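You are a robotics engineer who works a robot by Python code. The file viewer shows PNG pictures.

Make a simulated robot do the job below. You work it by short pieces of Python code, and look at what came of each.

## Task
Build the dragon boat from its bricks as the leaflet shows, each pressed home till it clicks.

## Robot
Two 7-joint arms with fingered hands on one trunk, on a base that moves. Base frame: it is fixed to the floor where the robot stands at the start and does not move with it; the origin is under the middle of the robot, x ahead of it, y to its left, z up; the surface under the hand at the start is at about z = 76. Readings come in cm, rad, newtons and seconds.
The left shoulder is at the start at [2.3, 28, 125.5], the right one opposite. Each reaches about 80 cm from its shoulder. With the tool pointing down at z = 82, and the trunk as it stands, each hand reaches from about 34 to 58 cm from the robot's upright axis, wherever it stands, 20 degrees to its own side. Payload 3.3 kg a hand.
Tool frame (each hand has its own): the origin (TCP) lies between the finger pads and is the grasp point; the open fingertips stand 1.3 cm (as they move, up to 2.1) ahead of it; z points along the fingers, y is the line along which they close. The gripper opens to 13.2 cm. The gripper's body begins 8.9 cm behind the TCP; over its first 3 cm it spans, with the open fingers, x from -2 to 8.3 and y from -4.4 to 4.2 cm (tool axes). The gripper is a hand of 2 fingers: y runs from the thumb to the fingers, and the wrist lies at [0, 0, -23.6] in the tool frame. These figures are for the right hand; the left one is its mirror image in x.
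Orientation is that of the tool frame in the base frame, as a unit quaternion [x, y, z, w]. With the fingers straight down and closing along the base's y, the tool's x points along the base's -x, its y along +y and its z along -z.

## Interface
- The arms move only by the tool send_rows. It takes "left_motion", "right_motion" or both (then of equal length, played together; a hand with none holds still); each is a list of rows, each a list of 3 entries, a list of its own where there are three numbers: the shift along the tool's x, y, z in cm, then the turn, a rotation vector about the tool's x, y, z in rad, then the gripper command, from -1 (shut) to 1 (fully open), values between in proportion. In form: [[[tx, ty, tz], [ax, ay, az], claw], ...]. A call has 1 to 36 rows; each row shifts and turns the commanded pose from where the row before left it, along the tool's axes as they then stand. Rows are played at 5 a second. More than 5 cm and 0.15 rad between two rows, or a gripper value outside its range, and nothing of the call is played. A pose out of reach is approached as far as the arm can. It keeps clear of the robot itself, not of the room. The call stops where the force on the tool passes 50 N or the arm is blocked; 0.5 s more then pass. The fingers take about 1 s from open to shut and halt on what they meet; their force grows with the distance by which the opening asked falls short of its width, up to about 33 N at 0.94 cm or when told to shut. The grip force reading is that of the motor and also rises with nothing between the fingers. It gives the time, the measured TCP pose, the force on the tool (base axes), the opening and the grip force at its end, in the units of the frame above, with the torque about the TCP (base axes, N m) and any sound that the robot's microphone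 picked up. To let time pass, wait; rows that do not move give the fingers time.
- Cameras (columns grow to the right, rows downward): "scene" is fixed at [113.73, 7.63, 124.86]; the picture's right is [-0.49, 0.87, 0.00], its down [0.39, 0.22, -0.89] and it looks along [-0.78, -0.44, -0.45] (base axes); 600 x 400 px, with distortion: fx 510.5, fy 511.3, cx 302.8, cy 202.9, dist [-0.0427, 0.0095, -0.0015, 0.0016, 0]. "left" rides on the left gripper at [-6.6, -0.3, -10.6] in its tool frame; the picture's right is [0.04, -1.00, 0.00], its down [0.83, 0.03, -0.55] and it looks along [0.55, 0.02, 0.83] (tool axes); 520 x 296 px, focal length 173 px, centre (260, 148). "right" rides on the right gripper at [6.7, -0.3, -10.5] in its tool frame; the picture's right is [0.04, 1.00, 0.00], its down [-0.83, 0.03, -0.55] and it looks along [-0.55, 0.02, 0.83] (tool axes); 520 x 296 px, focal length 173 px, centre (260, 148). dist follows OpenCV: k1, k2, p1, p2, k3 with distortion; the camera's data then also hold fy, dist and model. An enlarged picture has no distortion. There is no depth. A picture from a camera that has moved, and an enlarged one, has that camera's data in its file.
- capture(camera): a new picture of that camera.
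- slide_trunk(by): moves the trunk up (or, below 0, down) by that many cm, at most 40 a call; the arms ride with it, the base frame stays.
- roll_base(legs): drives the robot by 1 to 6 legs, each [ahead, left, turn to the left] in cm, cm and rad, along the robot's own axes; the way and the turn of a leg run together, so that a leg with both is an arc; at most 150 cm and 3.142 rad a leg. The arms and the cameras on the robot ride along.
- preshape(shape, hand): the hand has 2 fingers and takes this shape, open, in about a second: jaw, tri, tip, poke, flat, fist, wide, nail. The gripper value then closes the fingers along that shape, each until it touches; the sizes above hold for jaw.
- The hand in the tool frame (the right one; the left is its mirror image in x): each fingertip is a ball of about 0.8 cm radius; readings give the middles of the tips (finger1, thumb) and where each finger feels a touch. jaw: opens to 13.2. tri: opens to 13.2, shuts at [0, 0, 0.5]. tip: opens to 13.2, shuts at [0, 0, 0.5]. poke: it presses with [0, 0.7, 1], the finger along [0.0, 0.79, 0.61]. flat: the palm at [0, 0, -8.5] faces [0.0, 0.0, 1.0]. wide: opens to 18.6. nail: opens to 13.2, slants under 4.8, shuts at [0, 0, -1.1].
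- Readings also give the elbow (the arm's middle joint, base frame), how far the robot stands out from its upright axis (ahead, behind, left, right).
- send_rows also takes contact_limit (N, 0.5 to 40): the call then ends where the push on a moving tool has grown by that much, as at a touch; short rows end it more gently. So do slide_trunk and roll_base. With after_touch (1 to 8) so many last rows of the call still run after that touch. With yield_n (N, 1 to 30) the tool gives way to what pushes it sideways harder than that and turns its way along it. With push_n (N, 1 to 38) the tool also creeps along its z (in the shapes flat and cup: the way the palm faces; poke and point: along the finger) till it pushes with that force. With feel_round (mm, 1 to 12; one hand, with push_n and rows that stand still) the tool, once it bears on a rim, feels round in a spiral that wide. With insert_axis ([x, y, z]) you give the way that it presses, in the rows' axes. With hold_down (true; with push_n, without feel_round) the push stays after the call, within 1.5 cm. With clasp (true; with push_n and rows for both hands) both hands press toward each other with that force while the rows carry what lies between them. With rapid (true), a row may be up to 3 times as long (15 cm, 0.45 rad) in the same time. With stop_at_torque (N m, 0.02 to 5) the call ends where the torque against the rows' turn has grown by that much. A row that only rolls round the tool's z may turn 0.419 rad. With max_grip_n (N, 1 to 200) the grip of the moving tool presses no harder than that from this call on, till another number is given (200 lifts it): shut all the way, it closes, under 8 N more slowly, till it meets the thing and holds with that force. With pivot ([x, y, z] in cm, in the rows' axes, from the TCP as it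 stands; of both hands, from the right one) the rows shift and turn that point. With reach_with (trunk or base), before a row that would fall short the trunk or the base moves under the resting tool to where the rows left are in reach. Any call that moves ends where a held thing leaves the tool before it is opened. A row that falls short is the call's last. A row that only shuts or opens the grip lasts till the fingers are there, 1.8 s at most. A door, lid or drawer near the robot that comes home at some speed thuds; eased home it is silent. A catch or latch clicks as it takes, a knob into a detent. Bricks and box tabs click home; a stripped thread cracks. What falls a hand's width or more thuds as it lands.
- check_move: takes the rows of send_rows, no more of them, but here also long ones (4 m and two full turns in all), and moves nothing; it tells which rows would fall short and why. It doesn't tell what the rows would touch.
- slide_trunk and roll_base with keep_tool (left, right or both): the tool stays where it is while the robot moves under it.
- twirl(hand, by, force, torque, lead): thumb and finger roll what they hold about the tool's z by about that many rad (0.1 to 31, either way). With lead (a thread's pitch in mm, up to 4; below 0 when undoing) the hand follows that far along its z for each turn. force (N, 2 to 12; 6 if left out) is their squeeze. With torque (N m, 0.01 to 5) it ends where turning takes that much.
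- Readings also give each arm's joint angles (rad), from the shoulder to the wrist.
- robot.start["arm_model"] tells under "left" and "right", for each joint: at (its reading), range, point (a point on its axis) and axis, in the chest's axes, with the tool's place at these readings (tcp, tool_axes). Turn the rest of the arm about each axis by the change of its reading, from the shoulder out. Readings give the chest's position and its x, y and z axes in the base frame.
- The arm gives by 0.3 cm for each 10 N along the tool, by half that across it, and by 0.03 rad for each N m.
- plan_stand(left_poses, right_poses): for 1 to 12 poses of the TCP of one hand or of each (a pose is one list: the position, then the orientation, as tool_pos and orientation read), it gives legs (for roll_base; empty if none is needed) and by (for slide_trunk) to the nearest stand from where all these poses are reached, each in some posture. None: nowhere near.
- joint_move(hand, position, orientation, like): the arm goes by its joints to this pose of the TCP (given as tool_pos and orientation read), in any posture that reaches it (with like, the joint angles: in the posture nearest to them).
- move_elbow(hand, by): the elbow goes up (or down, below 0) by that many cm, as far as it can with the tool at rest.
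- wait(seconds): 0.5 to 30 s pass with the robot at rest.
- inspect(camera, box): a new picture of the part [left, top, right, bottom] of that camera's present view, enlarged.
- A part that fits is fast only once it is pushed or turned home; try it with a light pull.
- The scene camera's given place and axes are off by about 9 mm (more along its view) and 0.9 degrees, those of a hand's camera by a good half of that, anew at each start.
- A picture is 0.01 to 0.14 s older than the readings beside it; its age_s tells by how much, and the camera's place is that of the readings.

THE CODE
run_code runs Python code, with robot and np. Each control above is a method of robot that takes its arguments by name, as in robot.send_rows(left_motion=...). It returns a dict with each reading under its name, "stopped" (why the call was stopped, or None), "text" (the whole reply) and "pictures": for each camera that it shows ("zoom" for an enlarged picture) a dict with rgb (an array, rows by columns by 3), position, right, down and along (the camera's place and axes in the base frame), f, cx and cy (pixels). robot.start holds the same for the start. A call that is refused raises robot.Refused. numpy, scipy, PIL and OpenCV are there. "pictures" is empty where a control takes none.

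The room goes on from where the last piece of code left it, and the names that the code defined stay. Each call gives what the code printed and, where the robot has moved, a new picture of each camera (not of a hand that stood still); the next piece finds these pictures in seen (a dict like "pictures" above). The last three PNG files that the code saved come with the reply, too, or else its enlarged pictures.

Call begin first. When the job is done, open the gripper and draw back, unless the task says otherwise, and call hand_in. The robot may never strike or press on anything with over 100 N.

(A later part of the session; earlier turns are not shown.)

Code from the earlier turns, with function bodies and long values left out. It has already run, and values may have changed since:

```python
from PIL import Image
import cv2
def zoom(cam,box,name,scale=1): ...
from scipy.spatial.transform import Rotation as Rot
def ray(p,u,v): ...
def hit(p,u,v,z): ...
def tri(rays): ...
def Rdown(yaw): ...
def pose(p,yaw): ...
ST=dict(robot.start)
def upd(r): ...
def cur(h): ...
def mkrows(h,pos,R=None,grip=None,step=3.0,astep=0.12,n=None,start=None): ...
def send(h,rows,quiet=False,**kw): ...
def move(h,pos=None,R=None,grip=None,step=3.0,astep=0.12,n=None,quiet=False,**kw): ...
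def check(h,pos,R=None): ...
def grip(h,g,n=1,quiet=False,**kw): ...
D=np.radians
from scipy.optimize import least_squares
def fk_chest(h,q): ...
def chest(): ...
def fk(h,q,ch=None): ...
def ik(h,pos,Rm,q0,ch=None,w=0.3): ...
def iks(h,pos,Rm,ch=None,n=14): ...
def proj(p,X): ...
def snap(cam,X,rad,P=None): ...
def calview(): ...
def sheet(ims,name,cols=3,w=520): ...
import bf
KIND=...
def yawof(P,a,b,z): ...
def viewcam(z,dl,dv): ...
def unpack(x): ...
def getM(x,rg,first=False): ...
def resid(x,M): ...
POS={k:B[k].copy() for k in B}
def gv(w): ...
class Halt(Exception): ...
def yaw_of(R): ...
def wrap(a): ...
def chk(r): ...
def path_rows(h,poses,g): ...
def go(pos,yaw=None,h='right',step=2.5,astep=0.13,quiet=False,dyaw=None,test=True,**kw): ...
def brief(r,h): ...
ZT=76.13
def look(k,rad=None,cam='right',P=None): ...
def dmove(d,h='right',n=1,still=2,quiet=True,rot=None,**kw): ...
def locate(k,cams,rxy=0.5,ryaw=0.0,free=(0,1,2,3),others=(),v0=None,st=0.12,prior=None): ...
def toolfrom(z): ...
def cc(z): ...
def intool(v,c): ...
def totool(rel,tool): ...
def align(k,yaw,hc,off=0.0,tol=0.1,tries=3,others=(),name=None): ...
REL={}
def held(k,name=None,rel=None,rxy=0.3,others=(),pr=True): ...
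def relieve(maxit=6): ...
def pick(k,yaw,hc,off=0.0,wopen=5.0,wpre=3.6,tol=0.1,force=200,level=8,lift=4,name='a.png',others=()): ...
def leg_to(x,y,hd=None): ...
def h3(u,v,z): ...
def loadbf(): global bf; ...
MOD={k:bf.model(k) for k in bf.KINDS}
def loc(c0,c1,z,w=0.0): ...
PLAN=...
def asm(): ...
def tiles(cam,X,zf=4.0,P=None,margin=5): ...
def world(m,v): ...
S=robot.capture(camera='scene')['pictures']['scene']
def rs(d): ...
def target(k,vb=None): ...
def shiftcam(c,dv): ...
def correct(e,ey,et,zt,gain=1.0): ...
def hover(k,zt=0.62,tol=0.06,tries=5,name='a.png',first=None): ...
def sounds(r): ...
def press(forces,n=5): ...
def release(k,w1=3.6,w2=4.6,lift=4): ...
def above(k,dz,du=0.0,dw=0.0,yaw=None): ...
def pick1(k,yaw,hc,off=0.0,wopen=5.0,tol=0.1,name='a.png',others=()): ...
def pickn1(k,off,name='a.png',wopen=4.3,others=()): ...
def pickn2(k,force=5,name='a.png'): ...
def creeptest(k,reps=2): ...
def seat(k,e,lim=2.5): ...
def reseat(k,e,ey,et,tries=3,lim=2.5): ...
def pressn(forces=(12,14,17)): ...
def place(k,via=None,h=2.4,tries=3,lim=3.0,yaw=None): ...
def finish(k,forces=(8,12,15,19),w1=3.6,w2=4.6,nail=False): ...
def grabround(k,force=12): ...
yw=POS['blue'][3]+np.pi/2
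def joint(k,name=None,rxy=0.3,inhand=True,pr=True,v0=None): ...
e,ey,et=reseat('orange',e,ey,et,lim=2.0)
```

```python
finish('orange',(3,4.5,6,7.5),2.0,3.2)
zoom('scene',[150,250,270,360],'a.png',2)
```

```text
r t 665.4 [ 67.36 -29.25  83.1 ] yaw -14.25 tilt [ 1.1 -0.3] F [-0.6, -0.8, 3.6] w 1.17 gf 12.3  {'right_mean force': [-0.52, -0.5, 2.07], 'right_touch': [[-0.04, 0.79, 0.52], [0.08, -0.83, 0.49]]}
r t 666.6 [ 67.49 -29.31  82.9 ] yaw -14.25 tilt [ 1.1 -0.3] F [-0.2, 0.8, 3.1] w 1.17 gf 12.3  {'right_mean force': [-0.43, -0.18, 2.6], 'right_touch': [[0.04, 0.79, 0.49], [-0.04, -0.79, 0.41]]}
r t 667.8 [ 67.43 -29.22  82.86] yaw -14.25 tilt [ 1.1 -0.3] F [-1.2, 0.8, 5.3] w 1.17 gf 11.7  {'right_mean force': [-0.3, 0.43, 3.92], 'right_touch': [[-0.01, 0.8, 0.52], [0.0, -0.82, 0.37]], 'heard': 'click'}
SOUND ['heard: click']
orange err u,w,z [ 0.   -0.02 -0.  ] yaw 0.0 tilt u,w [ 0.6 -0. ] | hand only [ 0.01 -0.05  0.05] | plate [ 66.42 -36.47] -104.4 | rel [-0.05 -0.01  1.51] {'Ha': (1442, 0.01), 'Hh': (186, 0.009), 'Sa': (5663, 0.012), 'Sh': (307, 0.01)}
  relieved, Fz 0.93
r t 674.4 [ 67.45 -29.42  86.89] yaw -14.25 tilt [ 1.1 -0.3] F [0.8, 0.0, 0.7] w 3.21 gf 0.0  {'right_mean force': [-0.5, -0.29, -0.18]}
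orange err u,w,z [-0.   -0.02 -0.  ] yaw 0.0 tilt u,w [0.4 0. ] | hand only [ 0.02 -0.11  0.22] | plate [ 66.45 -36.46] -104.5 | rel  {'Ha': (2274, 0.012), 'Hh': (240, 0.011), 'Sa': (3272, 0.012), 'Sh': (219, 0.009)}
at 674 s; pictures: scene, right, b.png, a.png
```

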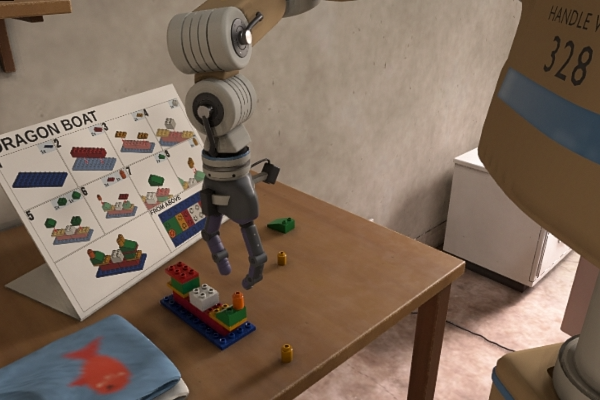

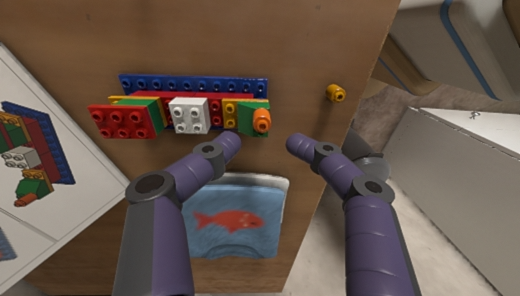

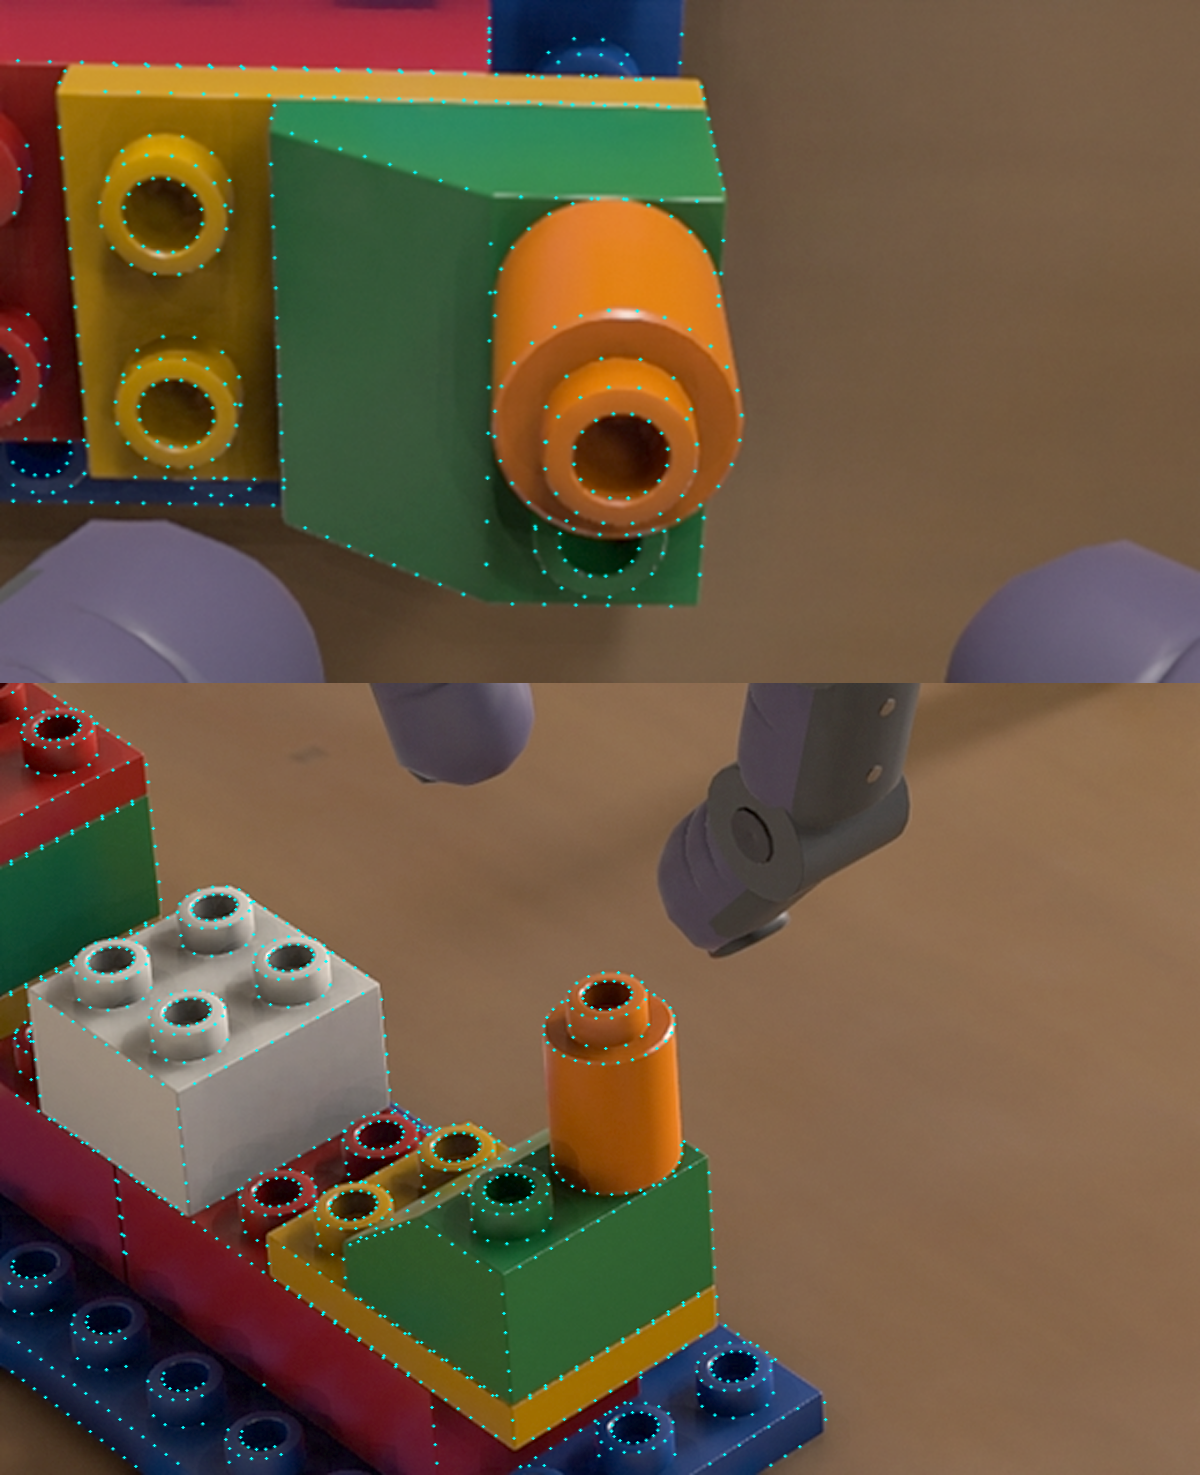

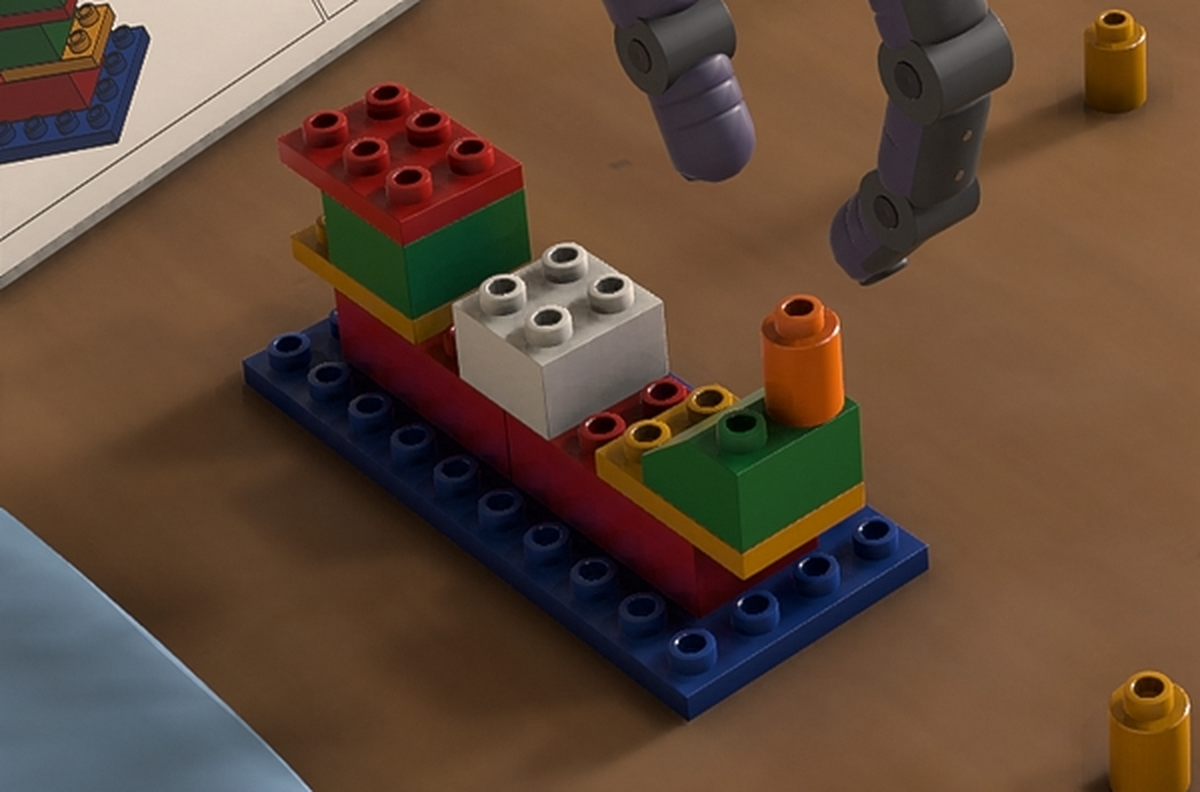

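```python
go([56,-33,87.5],D(-50),quiet=True);go([38,-40,84],POS['slope3'][3]);print(ST['right_joint angles'])
grip('right',gv(5.0),max_grip_n=200)
v,c=pick('slope3',POS['slope3'][3],1.03,off=-0.15,level=0,lift=0.8,wpre=3.9)
creeptest('slope3')
```

```text
r t 678.6 [ 37.72 -39.79  84.2 ] yaw -97.46 tilt [-0.2  0.1] F [-0.1, -0.1, -0.2] w 3.21 gf 0.0  
[1.257, 1.494, -1.763, 1.552, -1.051, -0.023, 0.923]
r t 679.4 [ 37.72 -39.8   84.2 ] yaw -97.46 tilt [-0.2  0.1] F [-0.2, -0.1, 0.3] w 4.93 gf 0.0  {'right_mean force': [0.4, -0.1, -0.22]}
  tips [[0.02, 3.27, 0.57], [-0.06, -3.26, 0.58]]
slope3 [ 36.37 -41.39  76.08] [-97.1   0.    0. ] {'n': 165, 'med': 0.0115}
   err [ 0.05  0.06 -0.2 ] [-0.1  0.3  0.2]
slope3 [ 36.37 -41.4   76.08] [-97.1   0.    0. ] {'n': 166, 'med': 0.0112}
   err [ 0.05  0.06 -2.77] [-0.1  0.3  0.2]
slope3 [ 36.29 -41.38  76.2 ] [-97.2   0.    0. ] {'n': 164, 'med': 0.0111}
   err [0.09 0.03 0.06] [-0.1 -0.1  0.1]
slope3 held [ 36.22 -41.36  76.19] [-97.7  -0.5  -0.5] in tool [-0.1   0.02  1.49] [-0.4  0.7 -0.5] {'n': 152, 'med': 0.0068}
r t 686.2 [ 36.15 -41.21  77.61] yaw -97.38 tilt [0.  0.2] F [-0.1, -1.3, 0.1] w 2.68 gf 33.5  {'right_mean force': [0.12, 0.14, 0.05], 'right_touch': [[0.05, 1.76, 0.55], [-0.04, -1.52, 0.36]]}
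  tips [[0.03, 2.17, 0.48], [-0.07, -1.93, 0.42]]
slope3 held [ 36.26 -41.37  76.28] [-97.7  -0.4   0.4] in tool [-0.1   0.06  1.4 ] [-0.3 -0.2 -0.5] {'n': 146, 'med': 0.0077}
r t 686.9 [ 36.18 -41.09  78.51] yaw -97.29 tilt [0.  0.2] F [-0.2, 0.2, -0.9] w 2.68 gf 33.1  {'right_mean force': [-0.43, -0.17, -0.38], 'right_touch': [[0.03, 1.68, 0.46], [0.0, -1.44, 0.36]]}
slope3 held [ 36.22 -41.35  77.24] [-98.   -0.5   0.6] in tool [-0.12  0.06  1.44] [-0.6 -0.4 -0.6] {'n': 149, 'med': 0.009}
r t 689.6 [ 36.3  -41.19  78.63] yaw -97.29 tilt [0.  0.2] F [-0.4, 0.0, -0.7] w 2.68 gf 33.1  {'right_touch': [[0.01, 1.71, 0.51], [0.05, -1.44, 0.4]]}
slope3 held [ 36.35 -41.37  77.09] [-97.9  -0.5   0.7] in tool [-0.13  0.06  1.45] [-0.5 -0.4 -0.5] {'n': 149, 'med': 0.0083}
r t 692.2 [ 36.25 -41.17  78.56] yaw -97.29 tilt [0.  0.2] F [0.2, -0.1, 0.4] w 2.7 gf 33.1  {'right_touch': [[-0.06, 1.58, 0.47], [-0.08, -1.46, 0.44]]}
slope3 held [ 36.24 -41.32  77.19] [-97.9  -0.5   0.6] in tool [-0.13  0.05  1.45] [-0.5 -0.4 -0.5] {'n': 148, 'med': 0.0091}
at 692 s; pictures: scene, right, a.png
```

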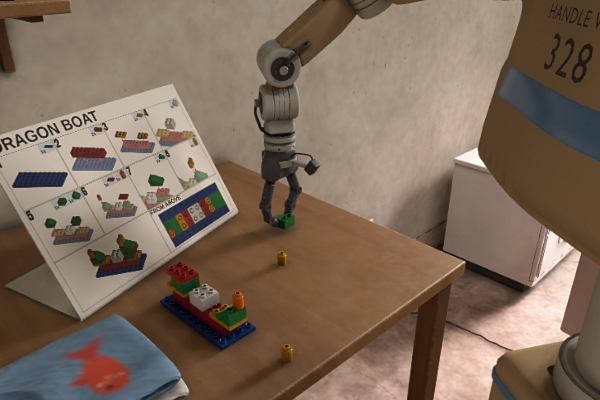

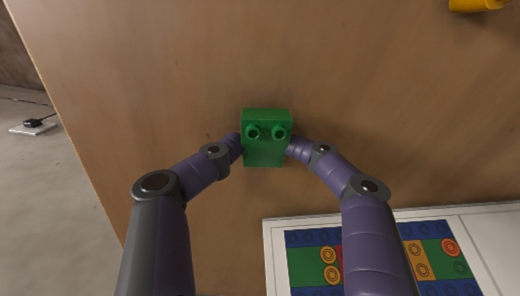

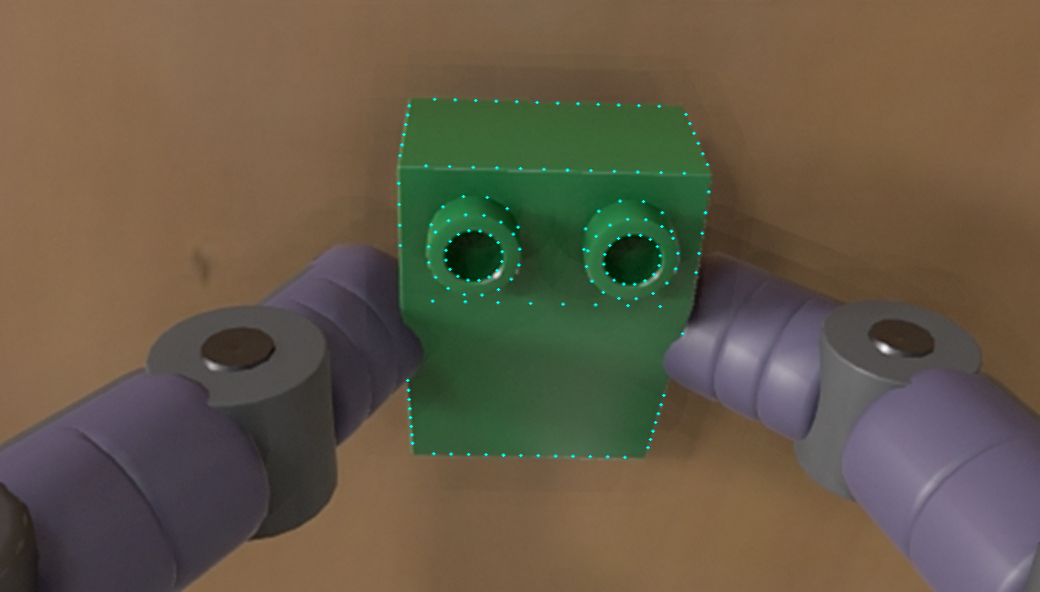

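```python
e,ey,et=place('slope3',h=2.0)
```

```text
r t 696.9 [ 64.76 -41.45  86.74] yaw -104.06 tilt [-0.1  0.2] F [-0.1, -0.3, -0.2] w 2.72 gf 33.5  {'right_touch': [[0.01, 1.61, 0.49], [-0.02, -1.5, 0.43]]}
slope3 err u,w,z [-0.12 -0.34  2.25] yaw -0.1 tilt u,w [-0.8 -0.5] | hand only [-0.08 -0.35  2.18] | plate [ 66.45 -36.46] -104.5 | rel [-0.07  0.01  1.34] {'Ha': (1282, 0.01), 'Hh': (216, 0.007), 'Sa': (2195, 0.013), 'Sh': (145, 0.014)}
slope3 err u,w,z [0.   0.17 0.71] yaw 0.0 tilt u,w [ 0.2 -0. ] | hand only [0.03 0.17 0.68] | plate [ 66.45 -36.46] -104.5 | rel [-0.07  0.02  1.35] {'Ha': (1258, 0.009), 'Hh': (206, 0.006), 'Sa': (2227, 0.013), 'Sh': (151, 0.016)}
slope3 err u,w,z [ 0.01 -0.01  0.66] yaw -0.0 tilt u,w [ 0.2 -0. ] | hand only [ 0.04 -0.01  0.63] | plate [ 66.45 -36.46] -104.5 | rel [-0.06  0.02  1.34] {'Ha': (1185, 0.009), 'Hh': (223, 0.007), 'Sa': (2200, 0.012), 'Sh': (145, 0.015)}
stopped in row 6 (right hand): the force on the tool changed by as much as was asked; the commanded pose now lies on the row's line, as far along as the tool got []
slope3 err u,w,z [-0.02 -0.    0.36] yaw -0.1 tilt u,w [0.4 0. ] | hand only [ 0.   -0.01  0.33] | plate [ 66.38 -36.48] -104.5 | rel [-0.06  0.02  1.33] {'Ha': (1223, 0.009), 'Hh': (198, 0.006), 'Sa': (2253, 0.013), 'Sh': (151, 0.016)}
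at 704 s; pictures: scene, right, a.png
```

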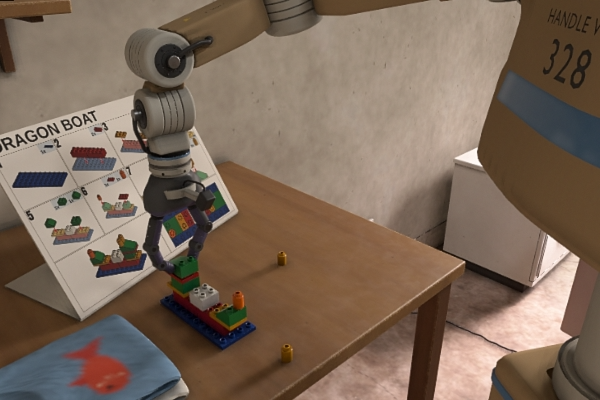

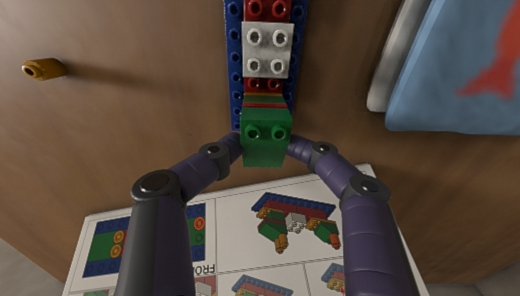

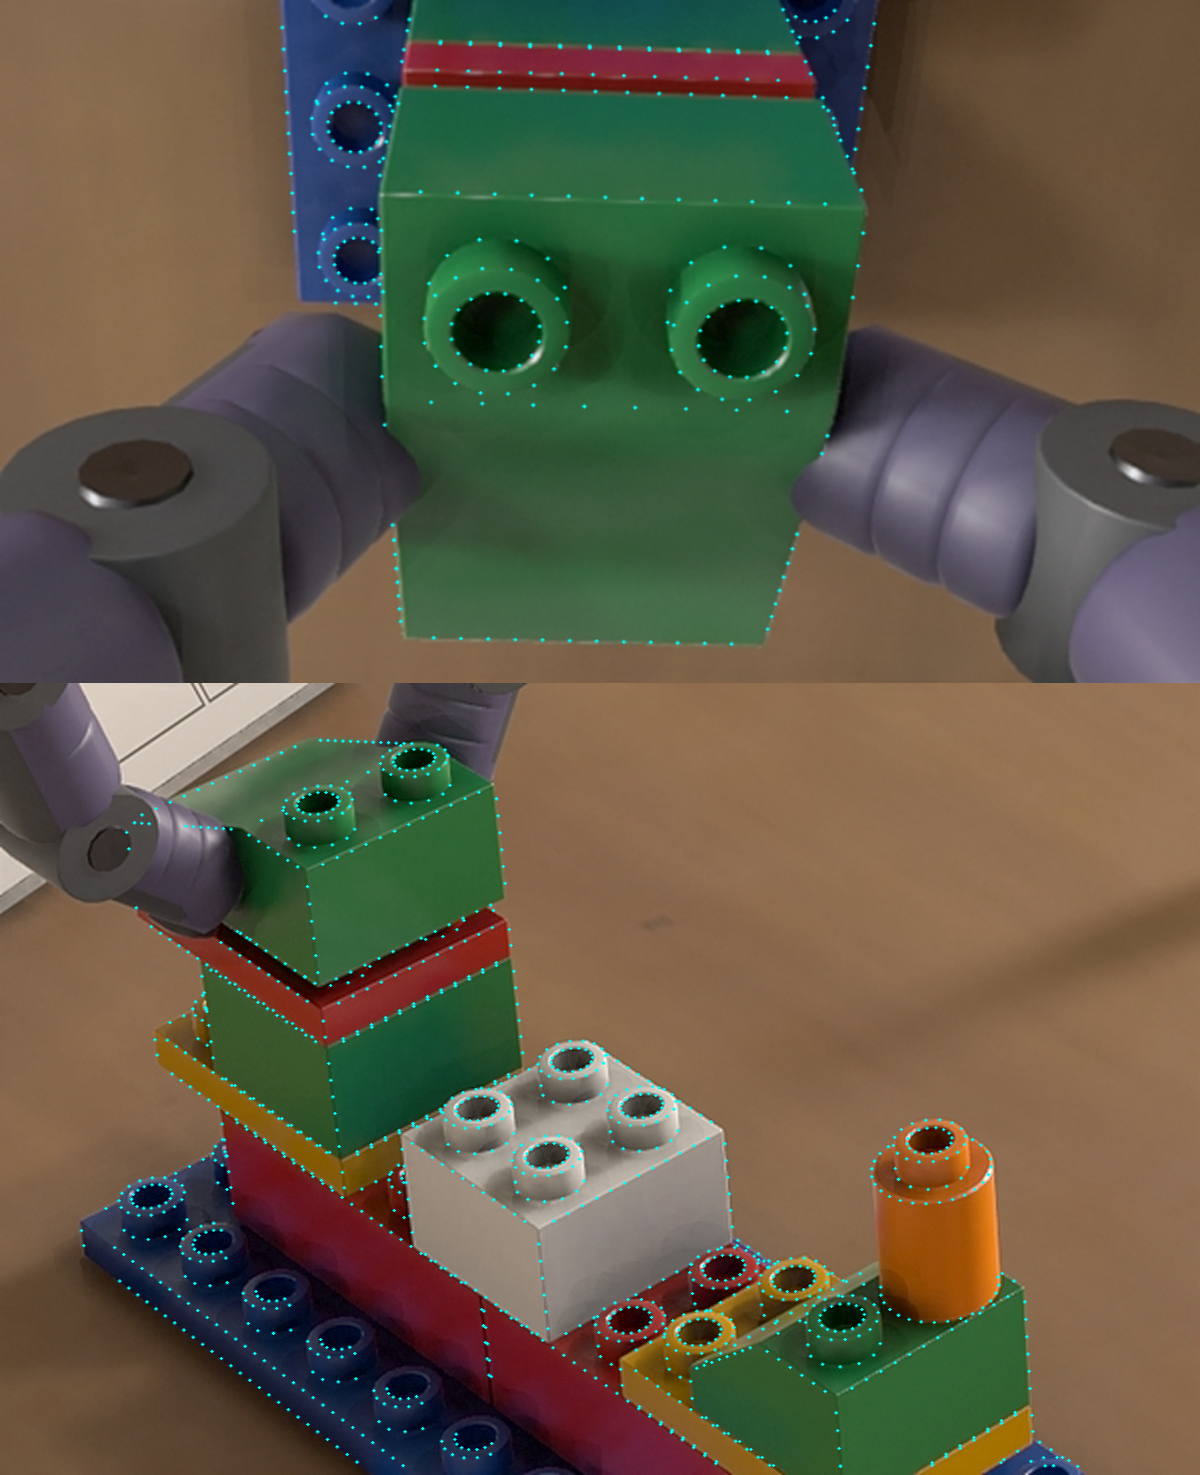

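```python
finish('slope3',(8,12,15,18,21))
go([55,-37,88],D(-60),quiet=True);go([48,-34,83],D(-30))
grip('right',gv(3.4));grip('right',gv(3.4),2)
v,c=pick1('yr1',D(-30),1.2,wopen=3.4,tol=0.07)
```

```text
r t 705.4 [ 64.95 -41.85  83.61] yaw -104.06 tilt [ 0.1 -0.9] F [-0.4, 2.2, 8.7] w 2.74 gf 33.0  {'right_mean force': [-0.56, 1.21, 6.13], 'right_touch': [[0.03, 1.65, 0.42], [-0.02, -1.46, 0.35]]}
r t 706.6 [ 64.97 -41.85  83.57] yaw -104.06 tilt [ 0.1 -0.9] F [-1.4, 0.7, 11.3] w 2.76 gf 33.2  {'right_mean force': [-1.51, 1.0, 10.46], 'right_touch': [[-0.07, 1.64, 0.43], [0.04, -1.55, 0.42]]}
r t 707.8 [ 65.05 -41.77  83.47] yaw -104.06 tilt [ 0.1 -0.9] F [-1.6, 1.6, 15.6] w 2.78 gf 32.7  {'right_mean force': [-2.32, 1.28, 13.66], 'right_touch': [[0.07, 1.6, 0.36], [0.06, -1.61, 0.37]]}
r t 709.2 [ 65.04 -41.8   83.26] yaw -104.06 tilt [ 0. -1.] F [-1.7, 1.7, 13.5] w 2.78 gf 33.4  {'right_mean force': [-2.15, 1.26, 14.53], 'right_touch': [[-0.02, 1.61, 0.37], [0.01, -1.63, 0.47]]}
r t 710.3 [ 65.   -41.77  83.24] yaw -104.13 tilt [ 0.1 -0.8] F [-3.5, 1.7, 20.3] w 2.91 gf 33.0  {'right_mean force': [-2.38, 1.65, 18.65], 'right_touch': [[0.03, 1.61, 0.38], [0.0, -1.49, 0.28]], 'heard': 'click'}
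SOUND ['heard: click']
slope3 err u,w,z [0.   0.02 0.02] yaw 0.1 tilt u,w [ 0.5 -0.5] | hand only [ 0.03  0.01 -0.04] | plate [ 66.38 -36.49] -104.4 | rel [-0.08  0.01  1.15] {'Ha': (1180, 0.008), 'Hh': (200, 0.008), 'Sa': (2272, 0.012), 'Sh': (151, 0.012)}
  relieved, Fz 1.51
r t 718.4 [ 64.99 -41.84  87.25] yaw -104.06 tilt [ 0. -1.] F [0.3, 0.2, 0.4] w 4.47 gf 0.1  {'right_mean force': [0.42, 0.28, 0.07]}
slope3 err u,w,z [-0.01  0.02  0.04] yaw -0.1 tilt u,w [ 0.6 -0.5] | hand only [ 0.01  0.   -0.06] | plate [ 66.38 -36.43] -104.4 | rel  {'Ha': (1069, 0.01), 'Hh': (166, 0.011), 'Sa': (2296, 0.013), 'Sh': (173, 0.014)}
r t 721.8 [ 48.08 -34.    82.63] yaw -30.02 tilt [0.  0.1] F [0.3, -0.1, -1.1] w 4.47 gf 0.0  
r t 722.6 [ 48.09 -34.01  82.64] yaw -30.13 tilt [0.  0.1] F [0.8, 0.4, -0.7] w 3.26 gf 0.1  {'right_mean force': [-0.18, 0.28, 0.12]}
  tips [[0.07, 2.38, 0.51], [-0.07, -2.48, 0.52]]
r t 723.1 [ 48.09 -34.    82.64] yaw -30.13 tilt [0.  0.1] F [0.0, -1.0, -0.1] w 3.26 gf 0.1  {'right_mean force': [-0.25, 0.11, -0.05]}
  tips [[0.0, 2.5, 0.5], [-0.07, -2.48, 0.52]]
yr1 [ 47.83 -34.02  76.12] [0. 0. 0.] {'n': 79, 'med': 0.0047}
   err [ 0.22 -0.07 -0.59] [-0.1 -0.2  0.1]
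yr1 [ 47.99 -34.05  76.21] [0. 0. 0.] {'n': 79, 'med': 0.0053}
   err [ 0.01 -0.07  0.03] [ 0.2 -0.   0.1]
yr1 [ 47.98 -34.05  76.24] [0. 0. 0.] {'n': 79, 'med': 0.0054}
   err [-0.   -0.07 -2.35] [ 0.2 -0.   0.1]
yr1 [ 47.93 -34.    76.26] [0. 0. 0.] {'n': 79, 'med': 0.0054}
   err [ 0.1   0.02 -0.18] [ 0.1 -0.1 -0.4]
yr1 [ 47.88 -33.92  76.21] [0. 0. 0.] {'n': 80, 'med': 0.0064}
   err [-0.07  0.04  0.05] [-0.3  0.4  0.2]
at 728 s; pictures: scene, right, b.png, a.png
```

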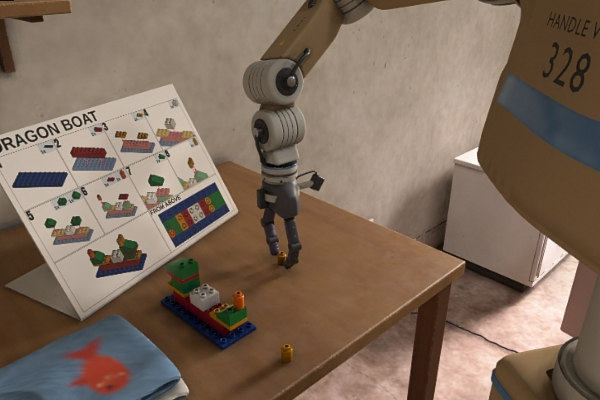

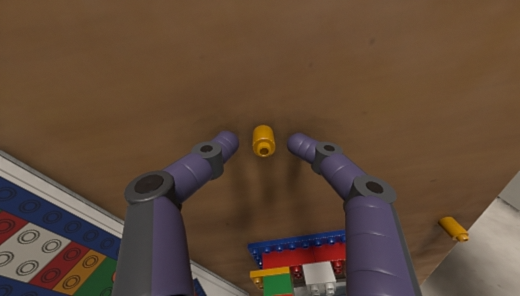

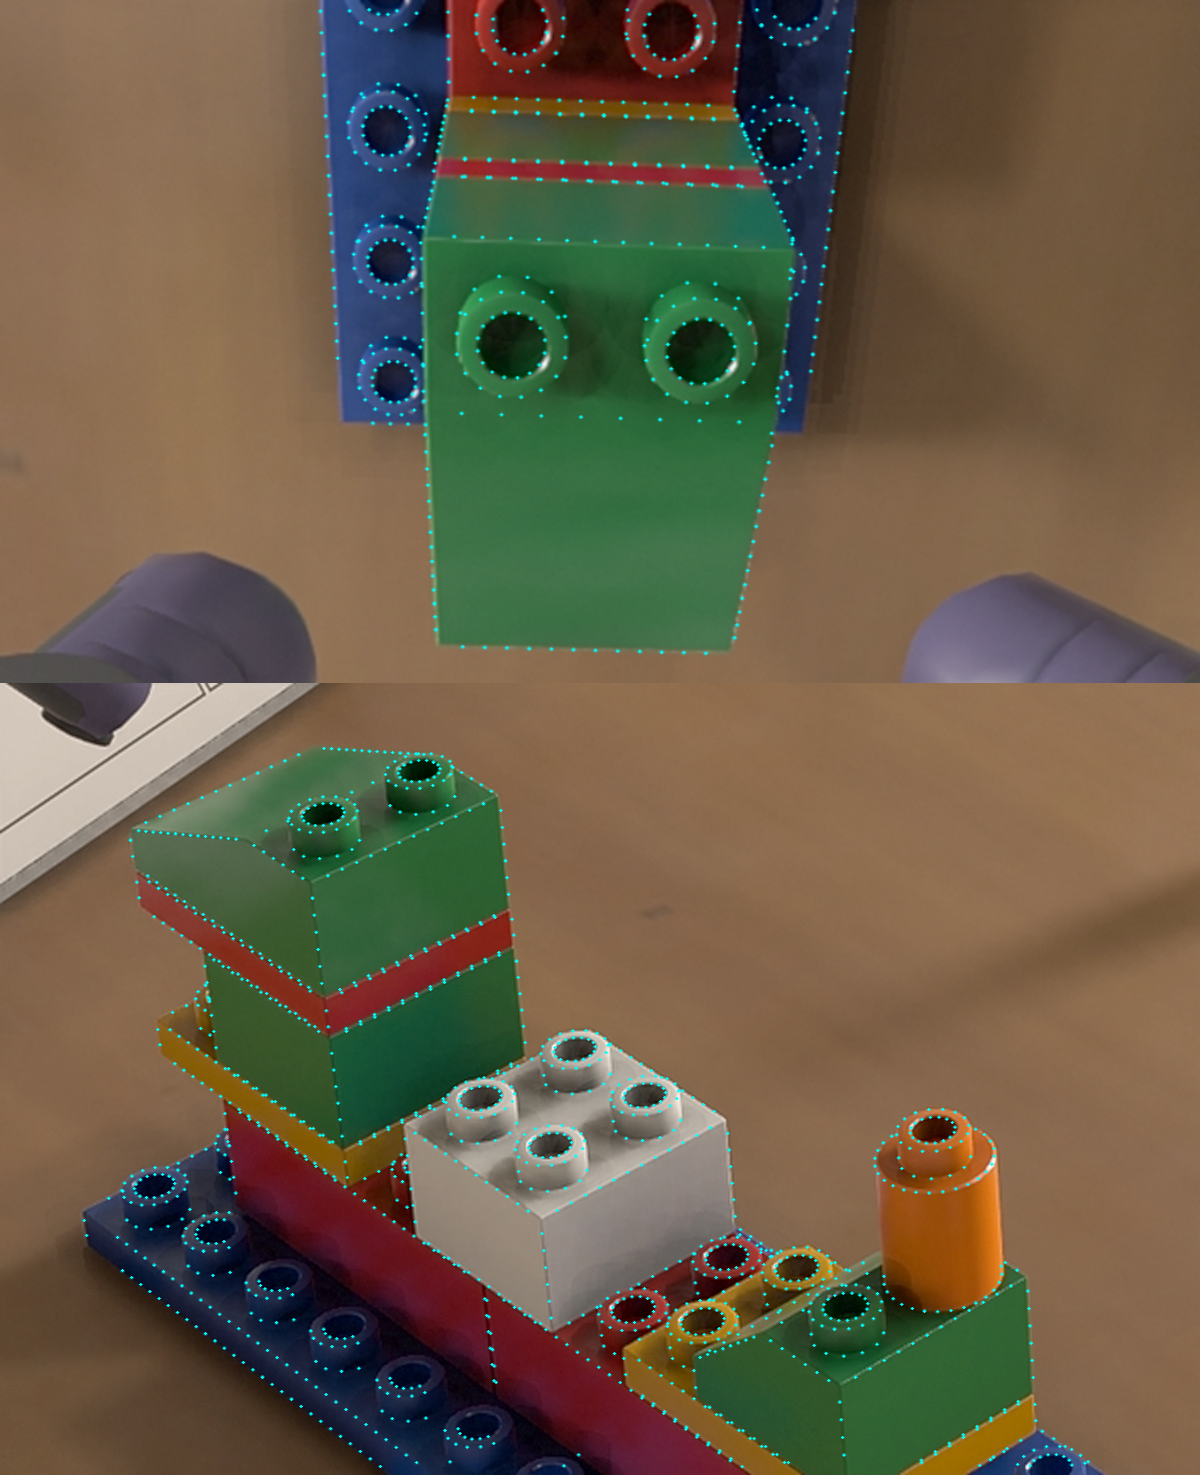

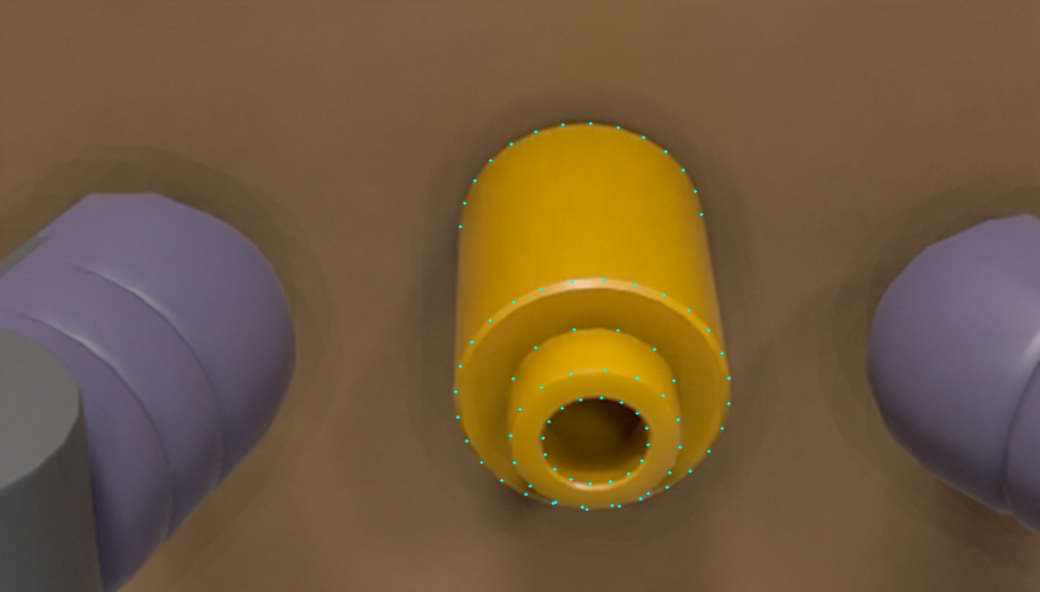

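```python
a,b=PLAN['yr1'].copy(),PLAN['yr2'].copy()
PLAN['yr1']=np.array([4.,0.8,7.68]);PLAN['yr2']=np.array([4.,-0.8,7.68])
grabround('yr1')
r=chk(dmove([0,0,4],n=5,quiet=False))
held('yr1','a.png')
print(target('yr1'),target('yr2'),POS['blue'])
```

```text
r t 731.4 [ 47.87 -34.02  77.87] yaw -30.27 tilt [ 0.2 -0.4] F [0.4, 0.2, -0.2] w 1.08 gf 3.8  {'right_mean force': [0.22, -0.05, -0.34], 'right_touch': [[0.02, 0.75, 0.51], [0.02, -0.81, 0.5]]}
  tips [[0.07, 1.46, 0.63], [-0.02, -1.34, 0.49]]
yr1 held [ 47.87 -33.93  76.27] [-0.  -0.  -0.4] in tool [ 0.08 -0.01  1.59] [30.2 -0.3 -0.2] {'n': 72, 'med': 0.0055}
r t 732.1 [ 47.87 -34.02  77.87] yaw -30.27 tilt [ 0.2 -0.4] F [0.1, 0.2, -0.3] w 0.97 gf 11.8  {'right_mean force': [-0.18, 0.25, 0.1], 'right_touch': [[0.03, 0.71, 0.52], [0.02, -0.69, 0.46]]}
  tips [[-0.01, 1.29, 0.49], [0.02, -1.27, 0.55]]
yr1 held [ 47.88 -33.92  76.29] [-0.  -0.4 -0.3] in tool [0.08 0.01 1.56] [30.2 -0.7 -0.2] {'n': 73, 'med': 0.005}
yr1 held [ 47.93 -34.19  76.78] [-0.  -0.4 -0.1] in tool [0.08 0.   1.56] [30.2 -0.6 -0.2] {'n': 72, 'med': 0.0053}
r t 735.9 [ 48.22 -34.07  78.23] yaw -30.27 tilt [ 0.2 -0.4] F [0.4, -1.3, -0.1] w 0.97 gf 11.7  {'right_touch': [[0.01, 0.82, 0.55], [0.0, -0.68, 0.44]]}
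yr1 held [ 48.03 -33.92  76.69] [ 0.1 -0.3 -0.3] in tool [0.08 0.   1.56] [30.2 -0.7 -0.2] {'n': 72, 'med': 0.0049}
r t 738.6 [ 48.15 -34.04  78.39] yaw -30.27 tilt [ 0.2 -0.4] F [0.4, -0.3, 0.0] w 0.97 gf 11.6  {'right_touch': [[0.03, 0.78, 0.48], [-0.09, -0.68, 0.5]]}
yr1 held [ 47.96 -34.01  76.81] [ 0.1 -0.4 -0.3] in tool [0.08 0.   1.55] [30.2 -0.7 -0.2] {'n': 74, 'med': 0.0052}
r t 740.1 [ 48.15 -33.99  82.33] yaw -30.27 tilt [ 0.2 -0.4] F [-0.3, -0.6, -0.3] w 0.97 gf 11.9  {'right_mean force': [-0.09, -0.02, -0.04], 'right_touch': [[-0.06, 0.77, 0.52], [-0.01, -0.67, 0.44]]}
yr1 held [ 48.19 -34.    80.63] [ 0.  -0.1  0.7] in tool [0.02 0.01 1.7 ] [30.2 -0.8  0.8] {'n': 73, 'med': 0.0061}
[ 66.16035257 -40.50204031  83.81        -1.82200125   0.
   0.        ] [ 64.61057079 -40.10432632  83.81        -1.82200125   0.
   0.        ] [ 66.37974665 -36.42872885  76.13        -1.82200125   0.
   0.        ]
at 740 s; pictures: scene, right, a.png
```

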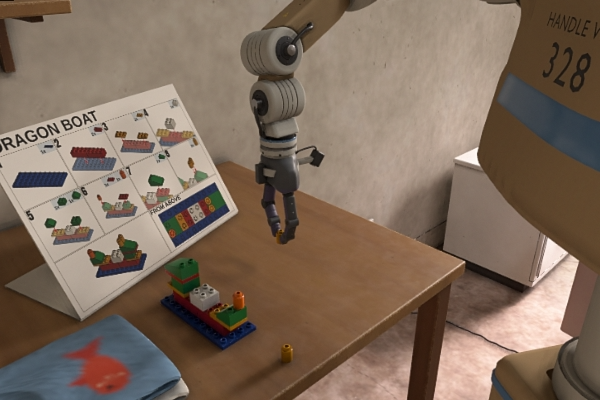

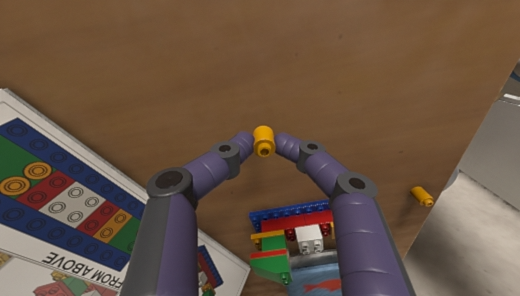

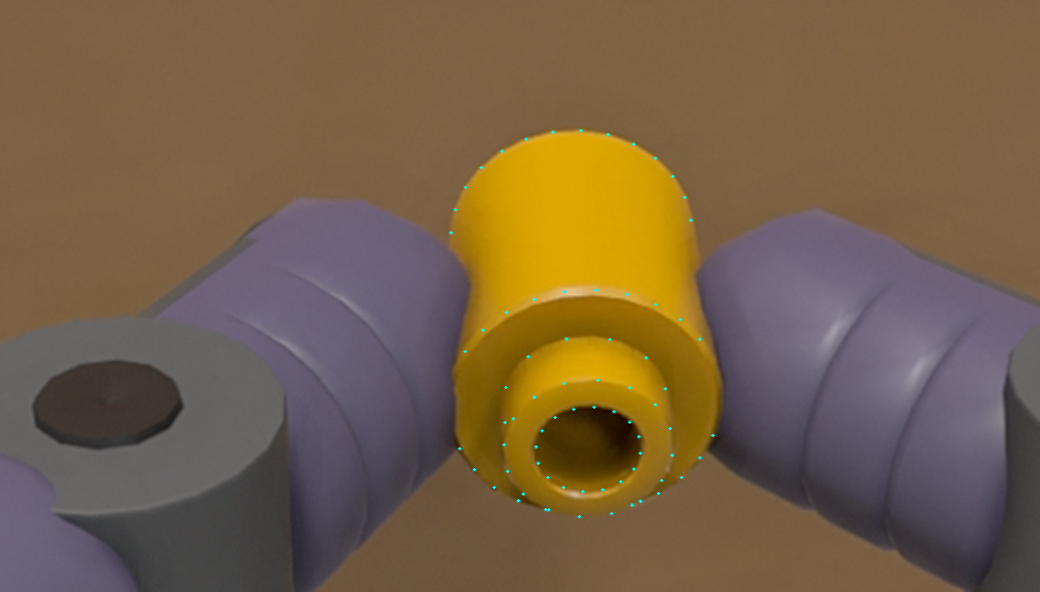

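```python
k='yr1';yw=POS['blue'][3]+np.pi/2
held(k)
go([50,-36,90],yw,quiet=True,step=2)
go(above(k,3.0,yaw=yw),yw,step=2,quiet=True);dmove([0,0,-1.0],n=6)
held(k)
e,ey,et=joint(k,'a.png')
```

```text
yr1 held [ 48.19 -34.    80.62] [ 0.  -0.   0.8] in tool [0.01 0.01 1.71] [30.2 -0.8  0.9] {'n': 72, 'med': 0.005}
yr1 held [ 66.03 -40.57  85.89] [15.8 -0.9  0.6] in tool [0.07 0.   1.61] [30.2 -0.8  0.4] {'n': 72, 'med': 0.0047}
yr1 err u,w,z [ 0.17 -0.12  1.93] yaw 0.0 tilt u,w [-0.4 -1. ] | hand only [ 0.16 -0.11  1.89] | plate [ 66.38 -36.43] -104.4 | rel [0.06 0.   1.62] {'Ha': (1743, 0.011), 'Hh': (147, 0.007), 'Sa': (2258, 0.013), 'Sh': (109, 0.011)}
at 746 s; pictures: scene, right, a.png
```

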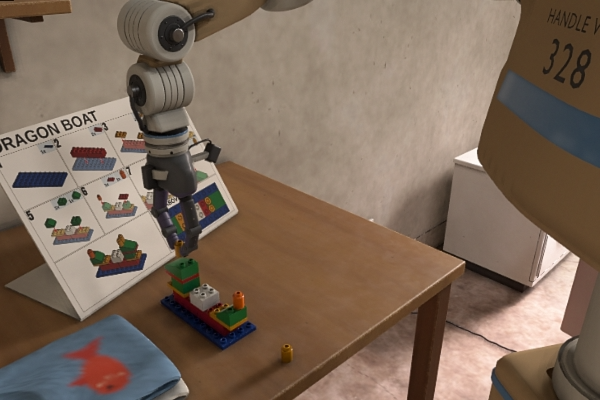

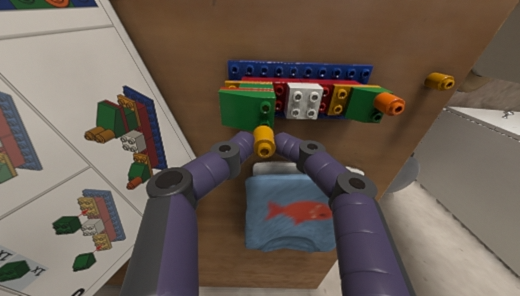

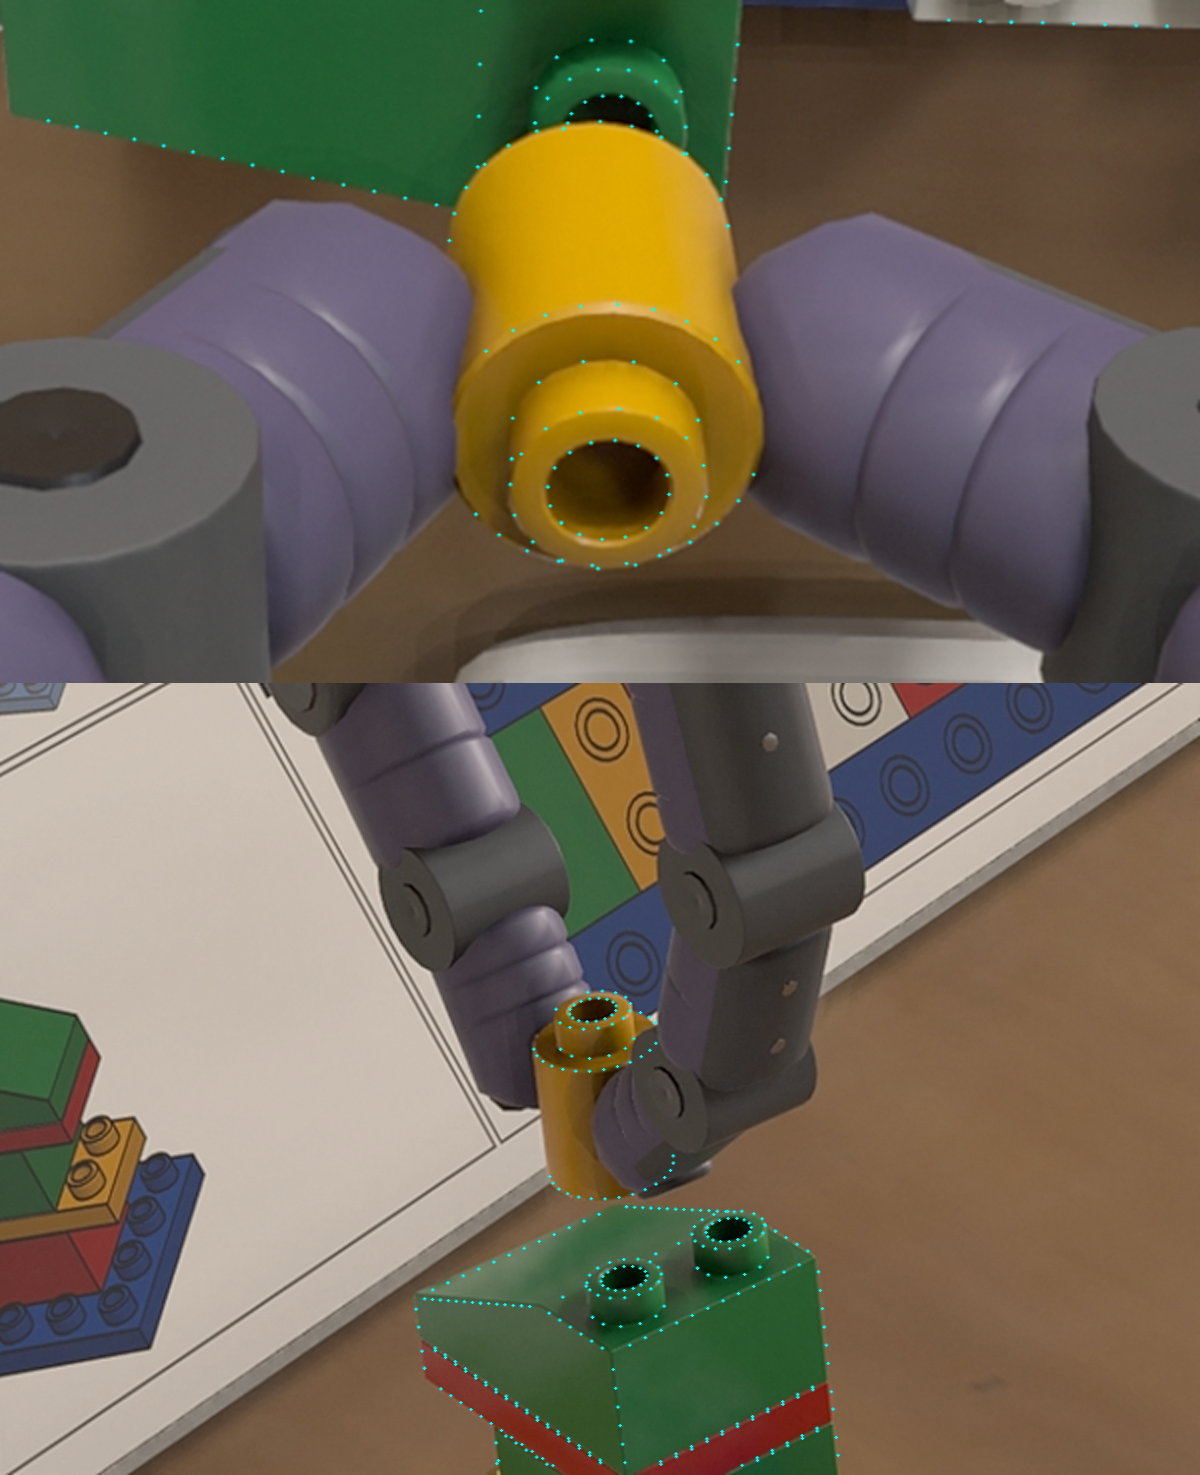

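```python
e,ey,et=hover(k,tries=3,tol=0.06,first=(e,ey,et))
e,ey,et=seat(k,e,2.0)
e,ey,et=reseat(k,e,ey,et,lim=2.0)
```

```text
yr1 err u,w,z [0.04 0.01 0.62] yaw 0.0 tilt u,w [-0.1  0. ] | hand only [0.05 0.02 0.59] | plate [ 66.38 -36.43] -104.4 | rel [ 0.06 -0.    1.62] {'Ha': (3251, 0.01), 'Hh': (230, 0.007), 'Sa': (2547, 0.013), 'Sh': (104, 0.014)}
stopped in row 7 (right hand): the force on the tool changed by as much as was asked; the commanded pose now lies on the row's line, as far along as the tool got []
yr1 err u,w,z [ 0.01 -0.02  0.31] yaw 0.0 tilt u,w [-1.2  0.2] | hand only [ 0.01 -0.01  0.28] | plate [ 66.38 -36.48] -104.4 | rel [0.09 0.01 1.6 ] {'Ha': (3252, 0.01), 'Hh': (220, 0.006), 'Sa': (2618, 0.013), 'Sh': (110, 0.015)}
at 749 s; pictures: scene, right, a.png
```

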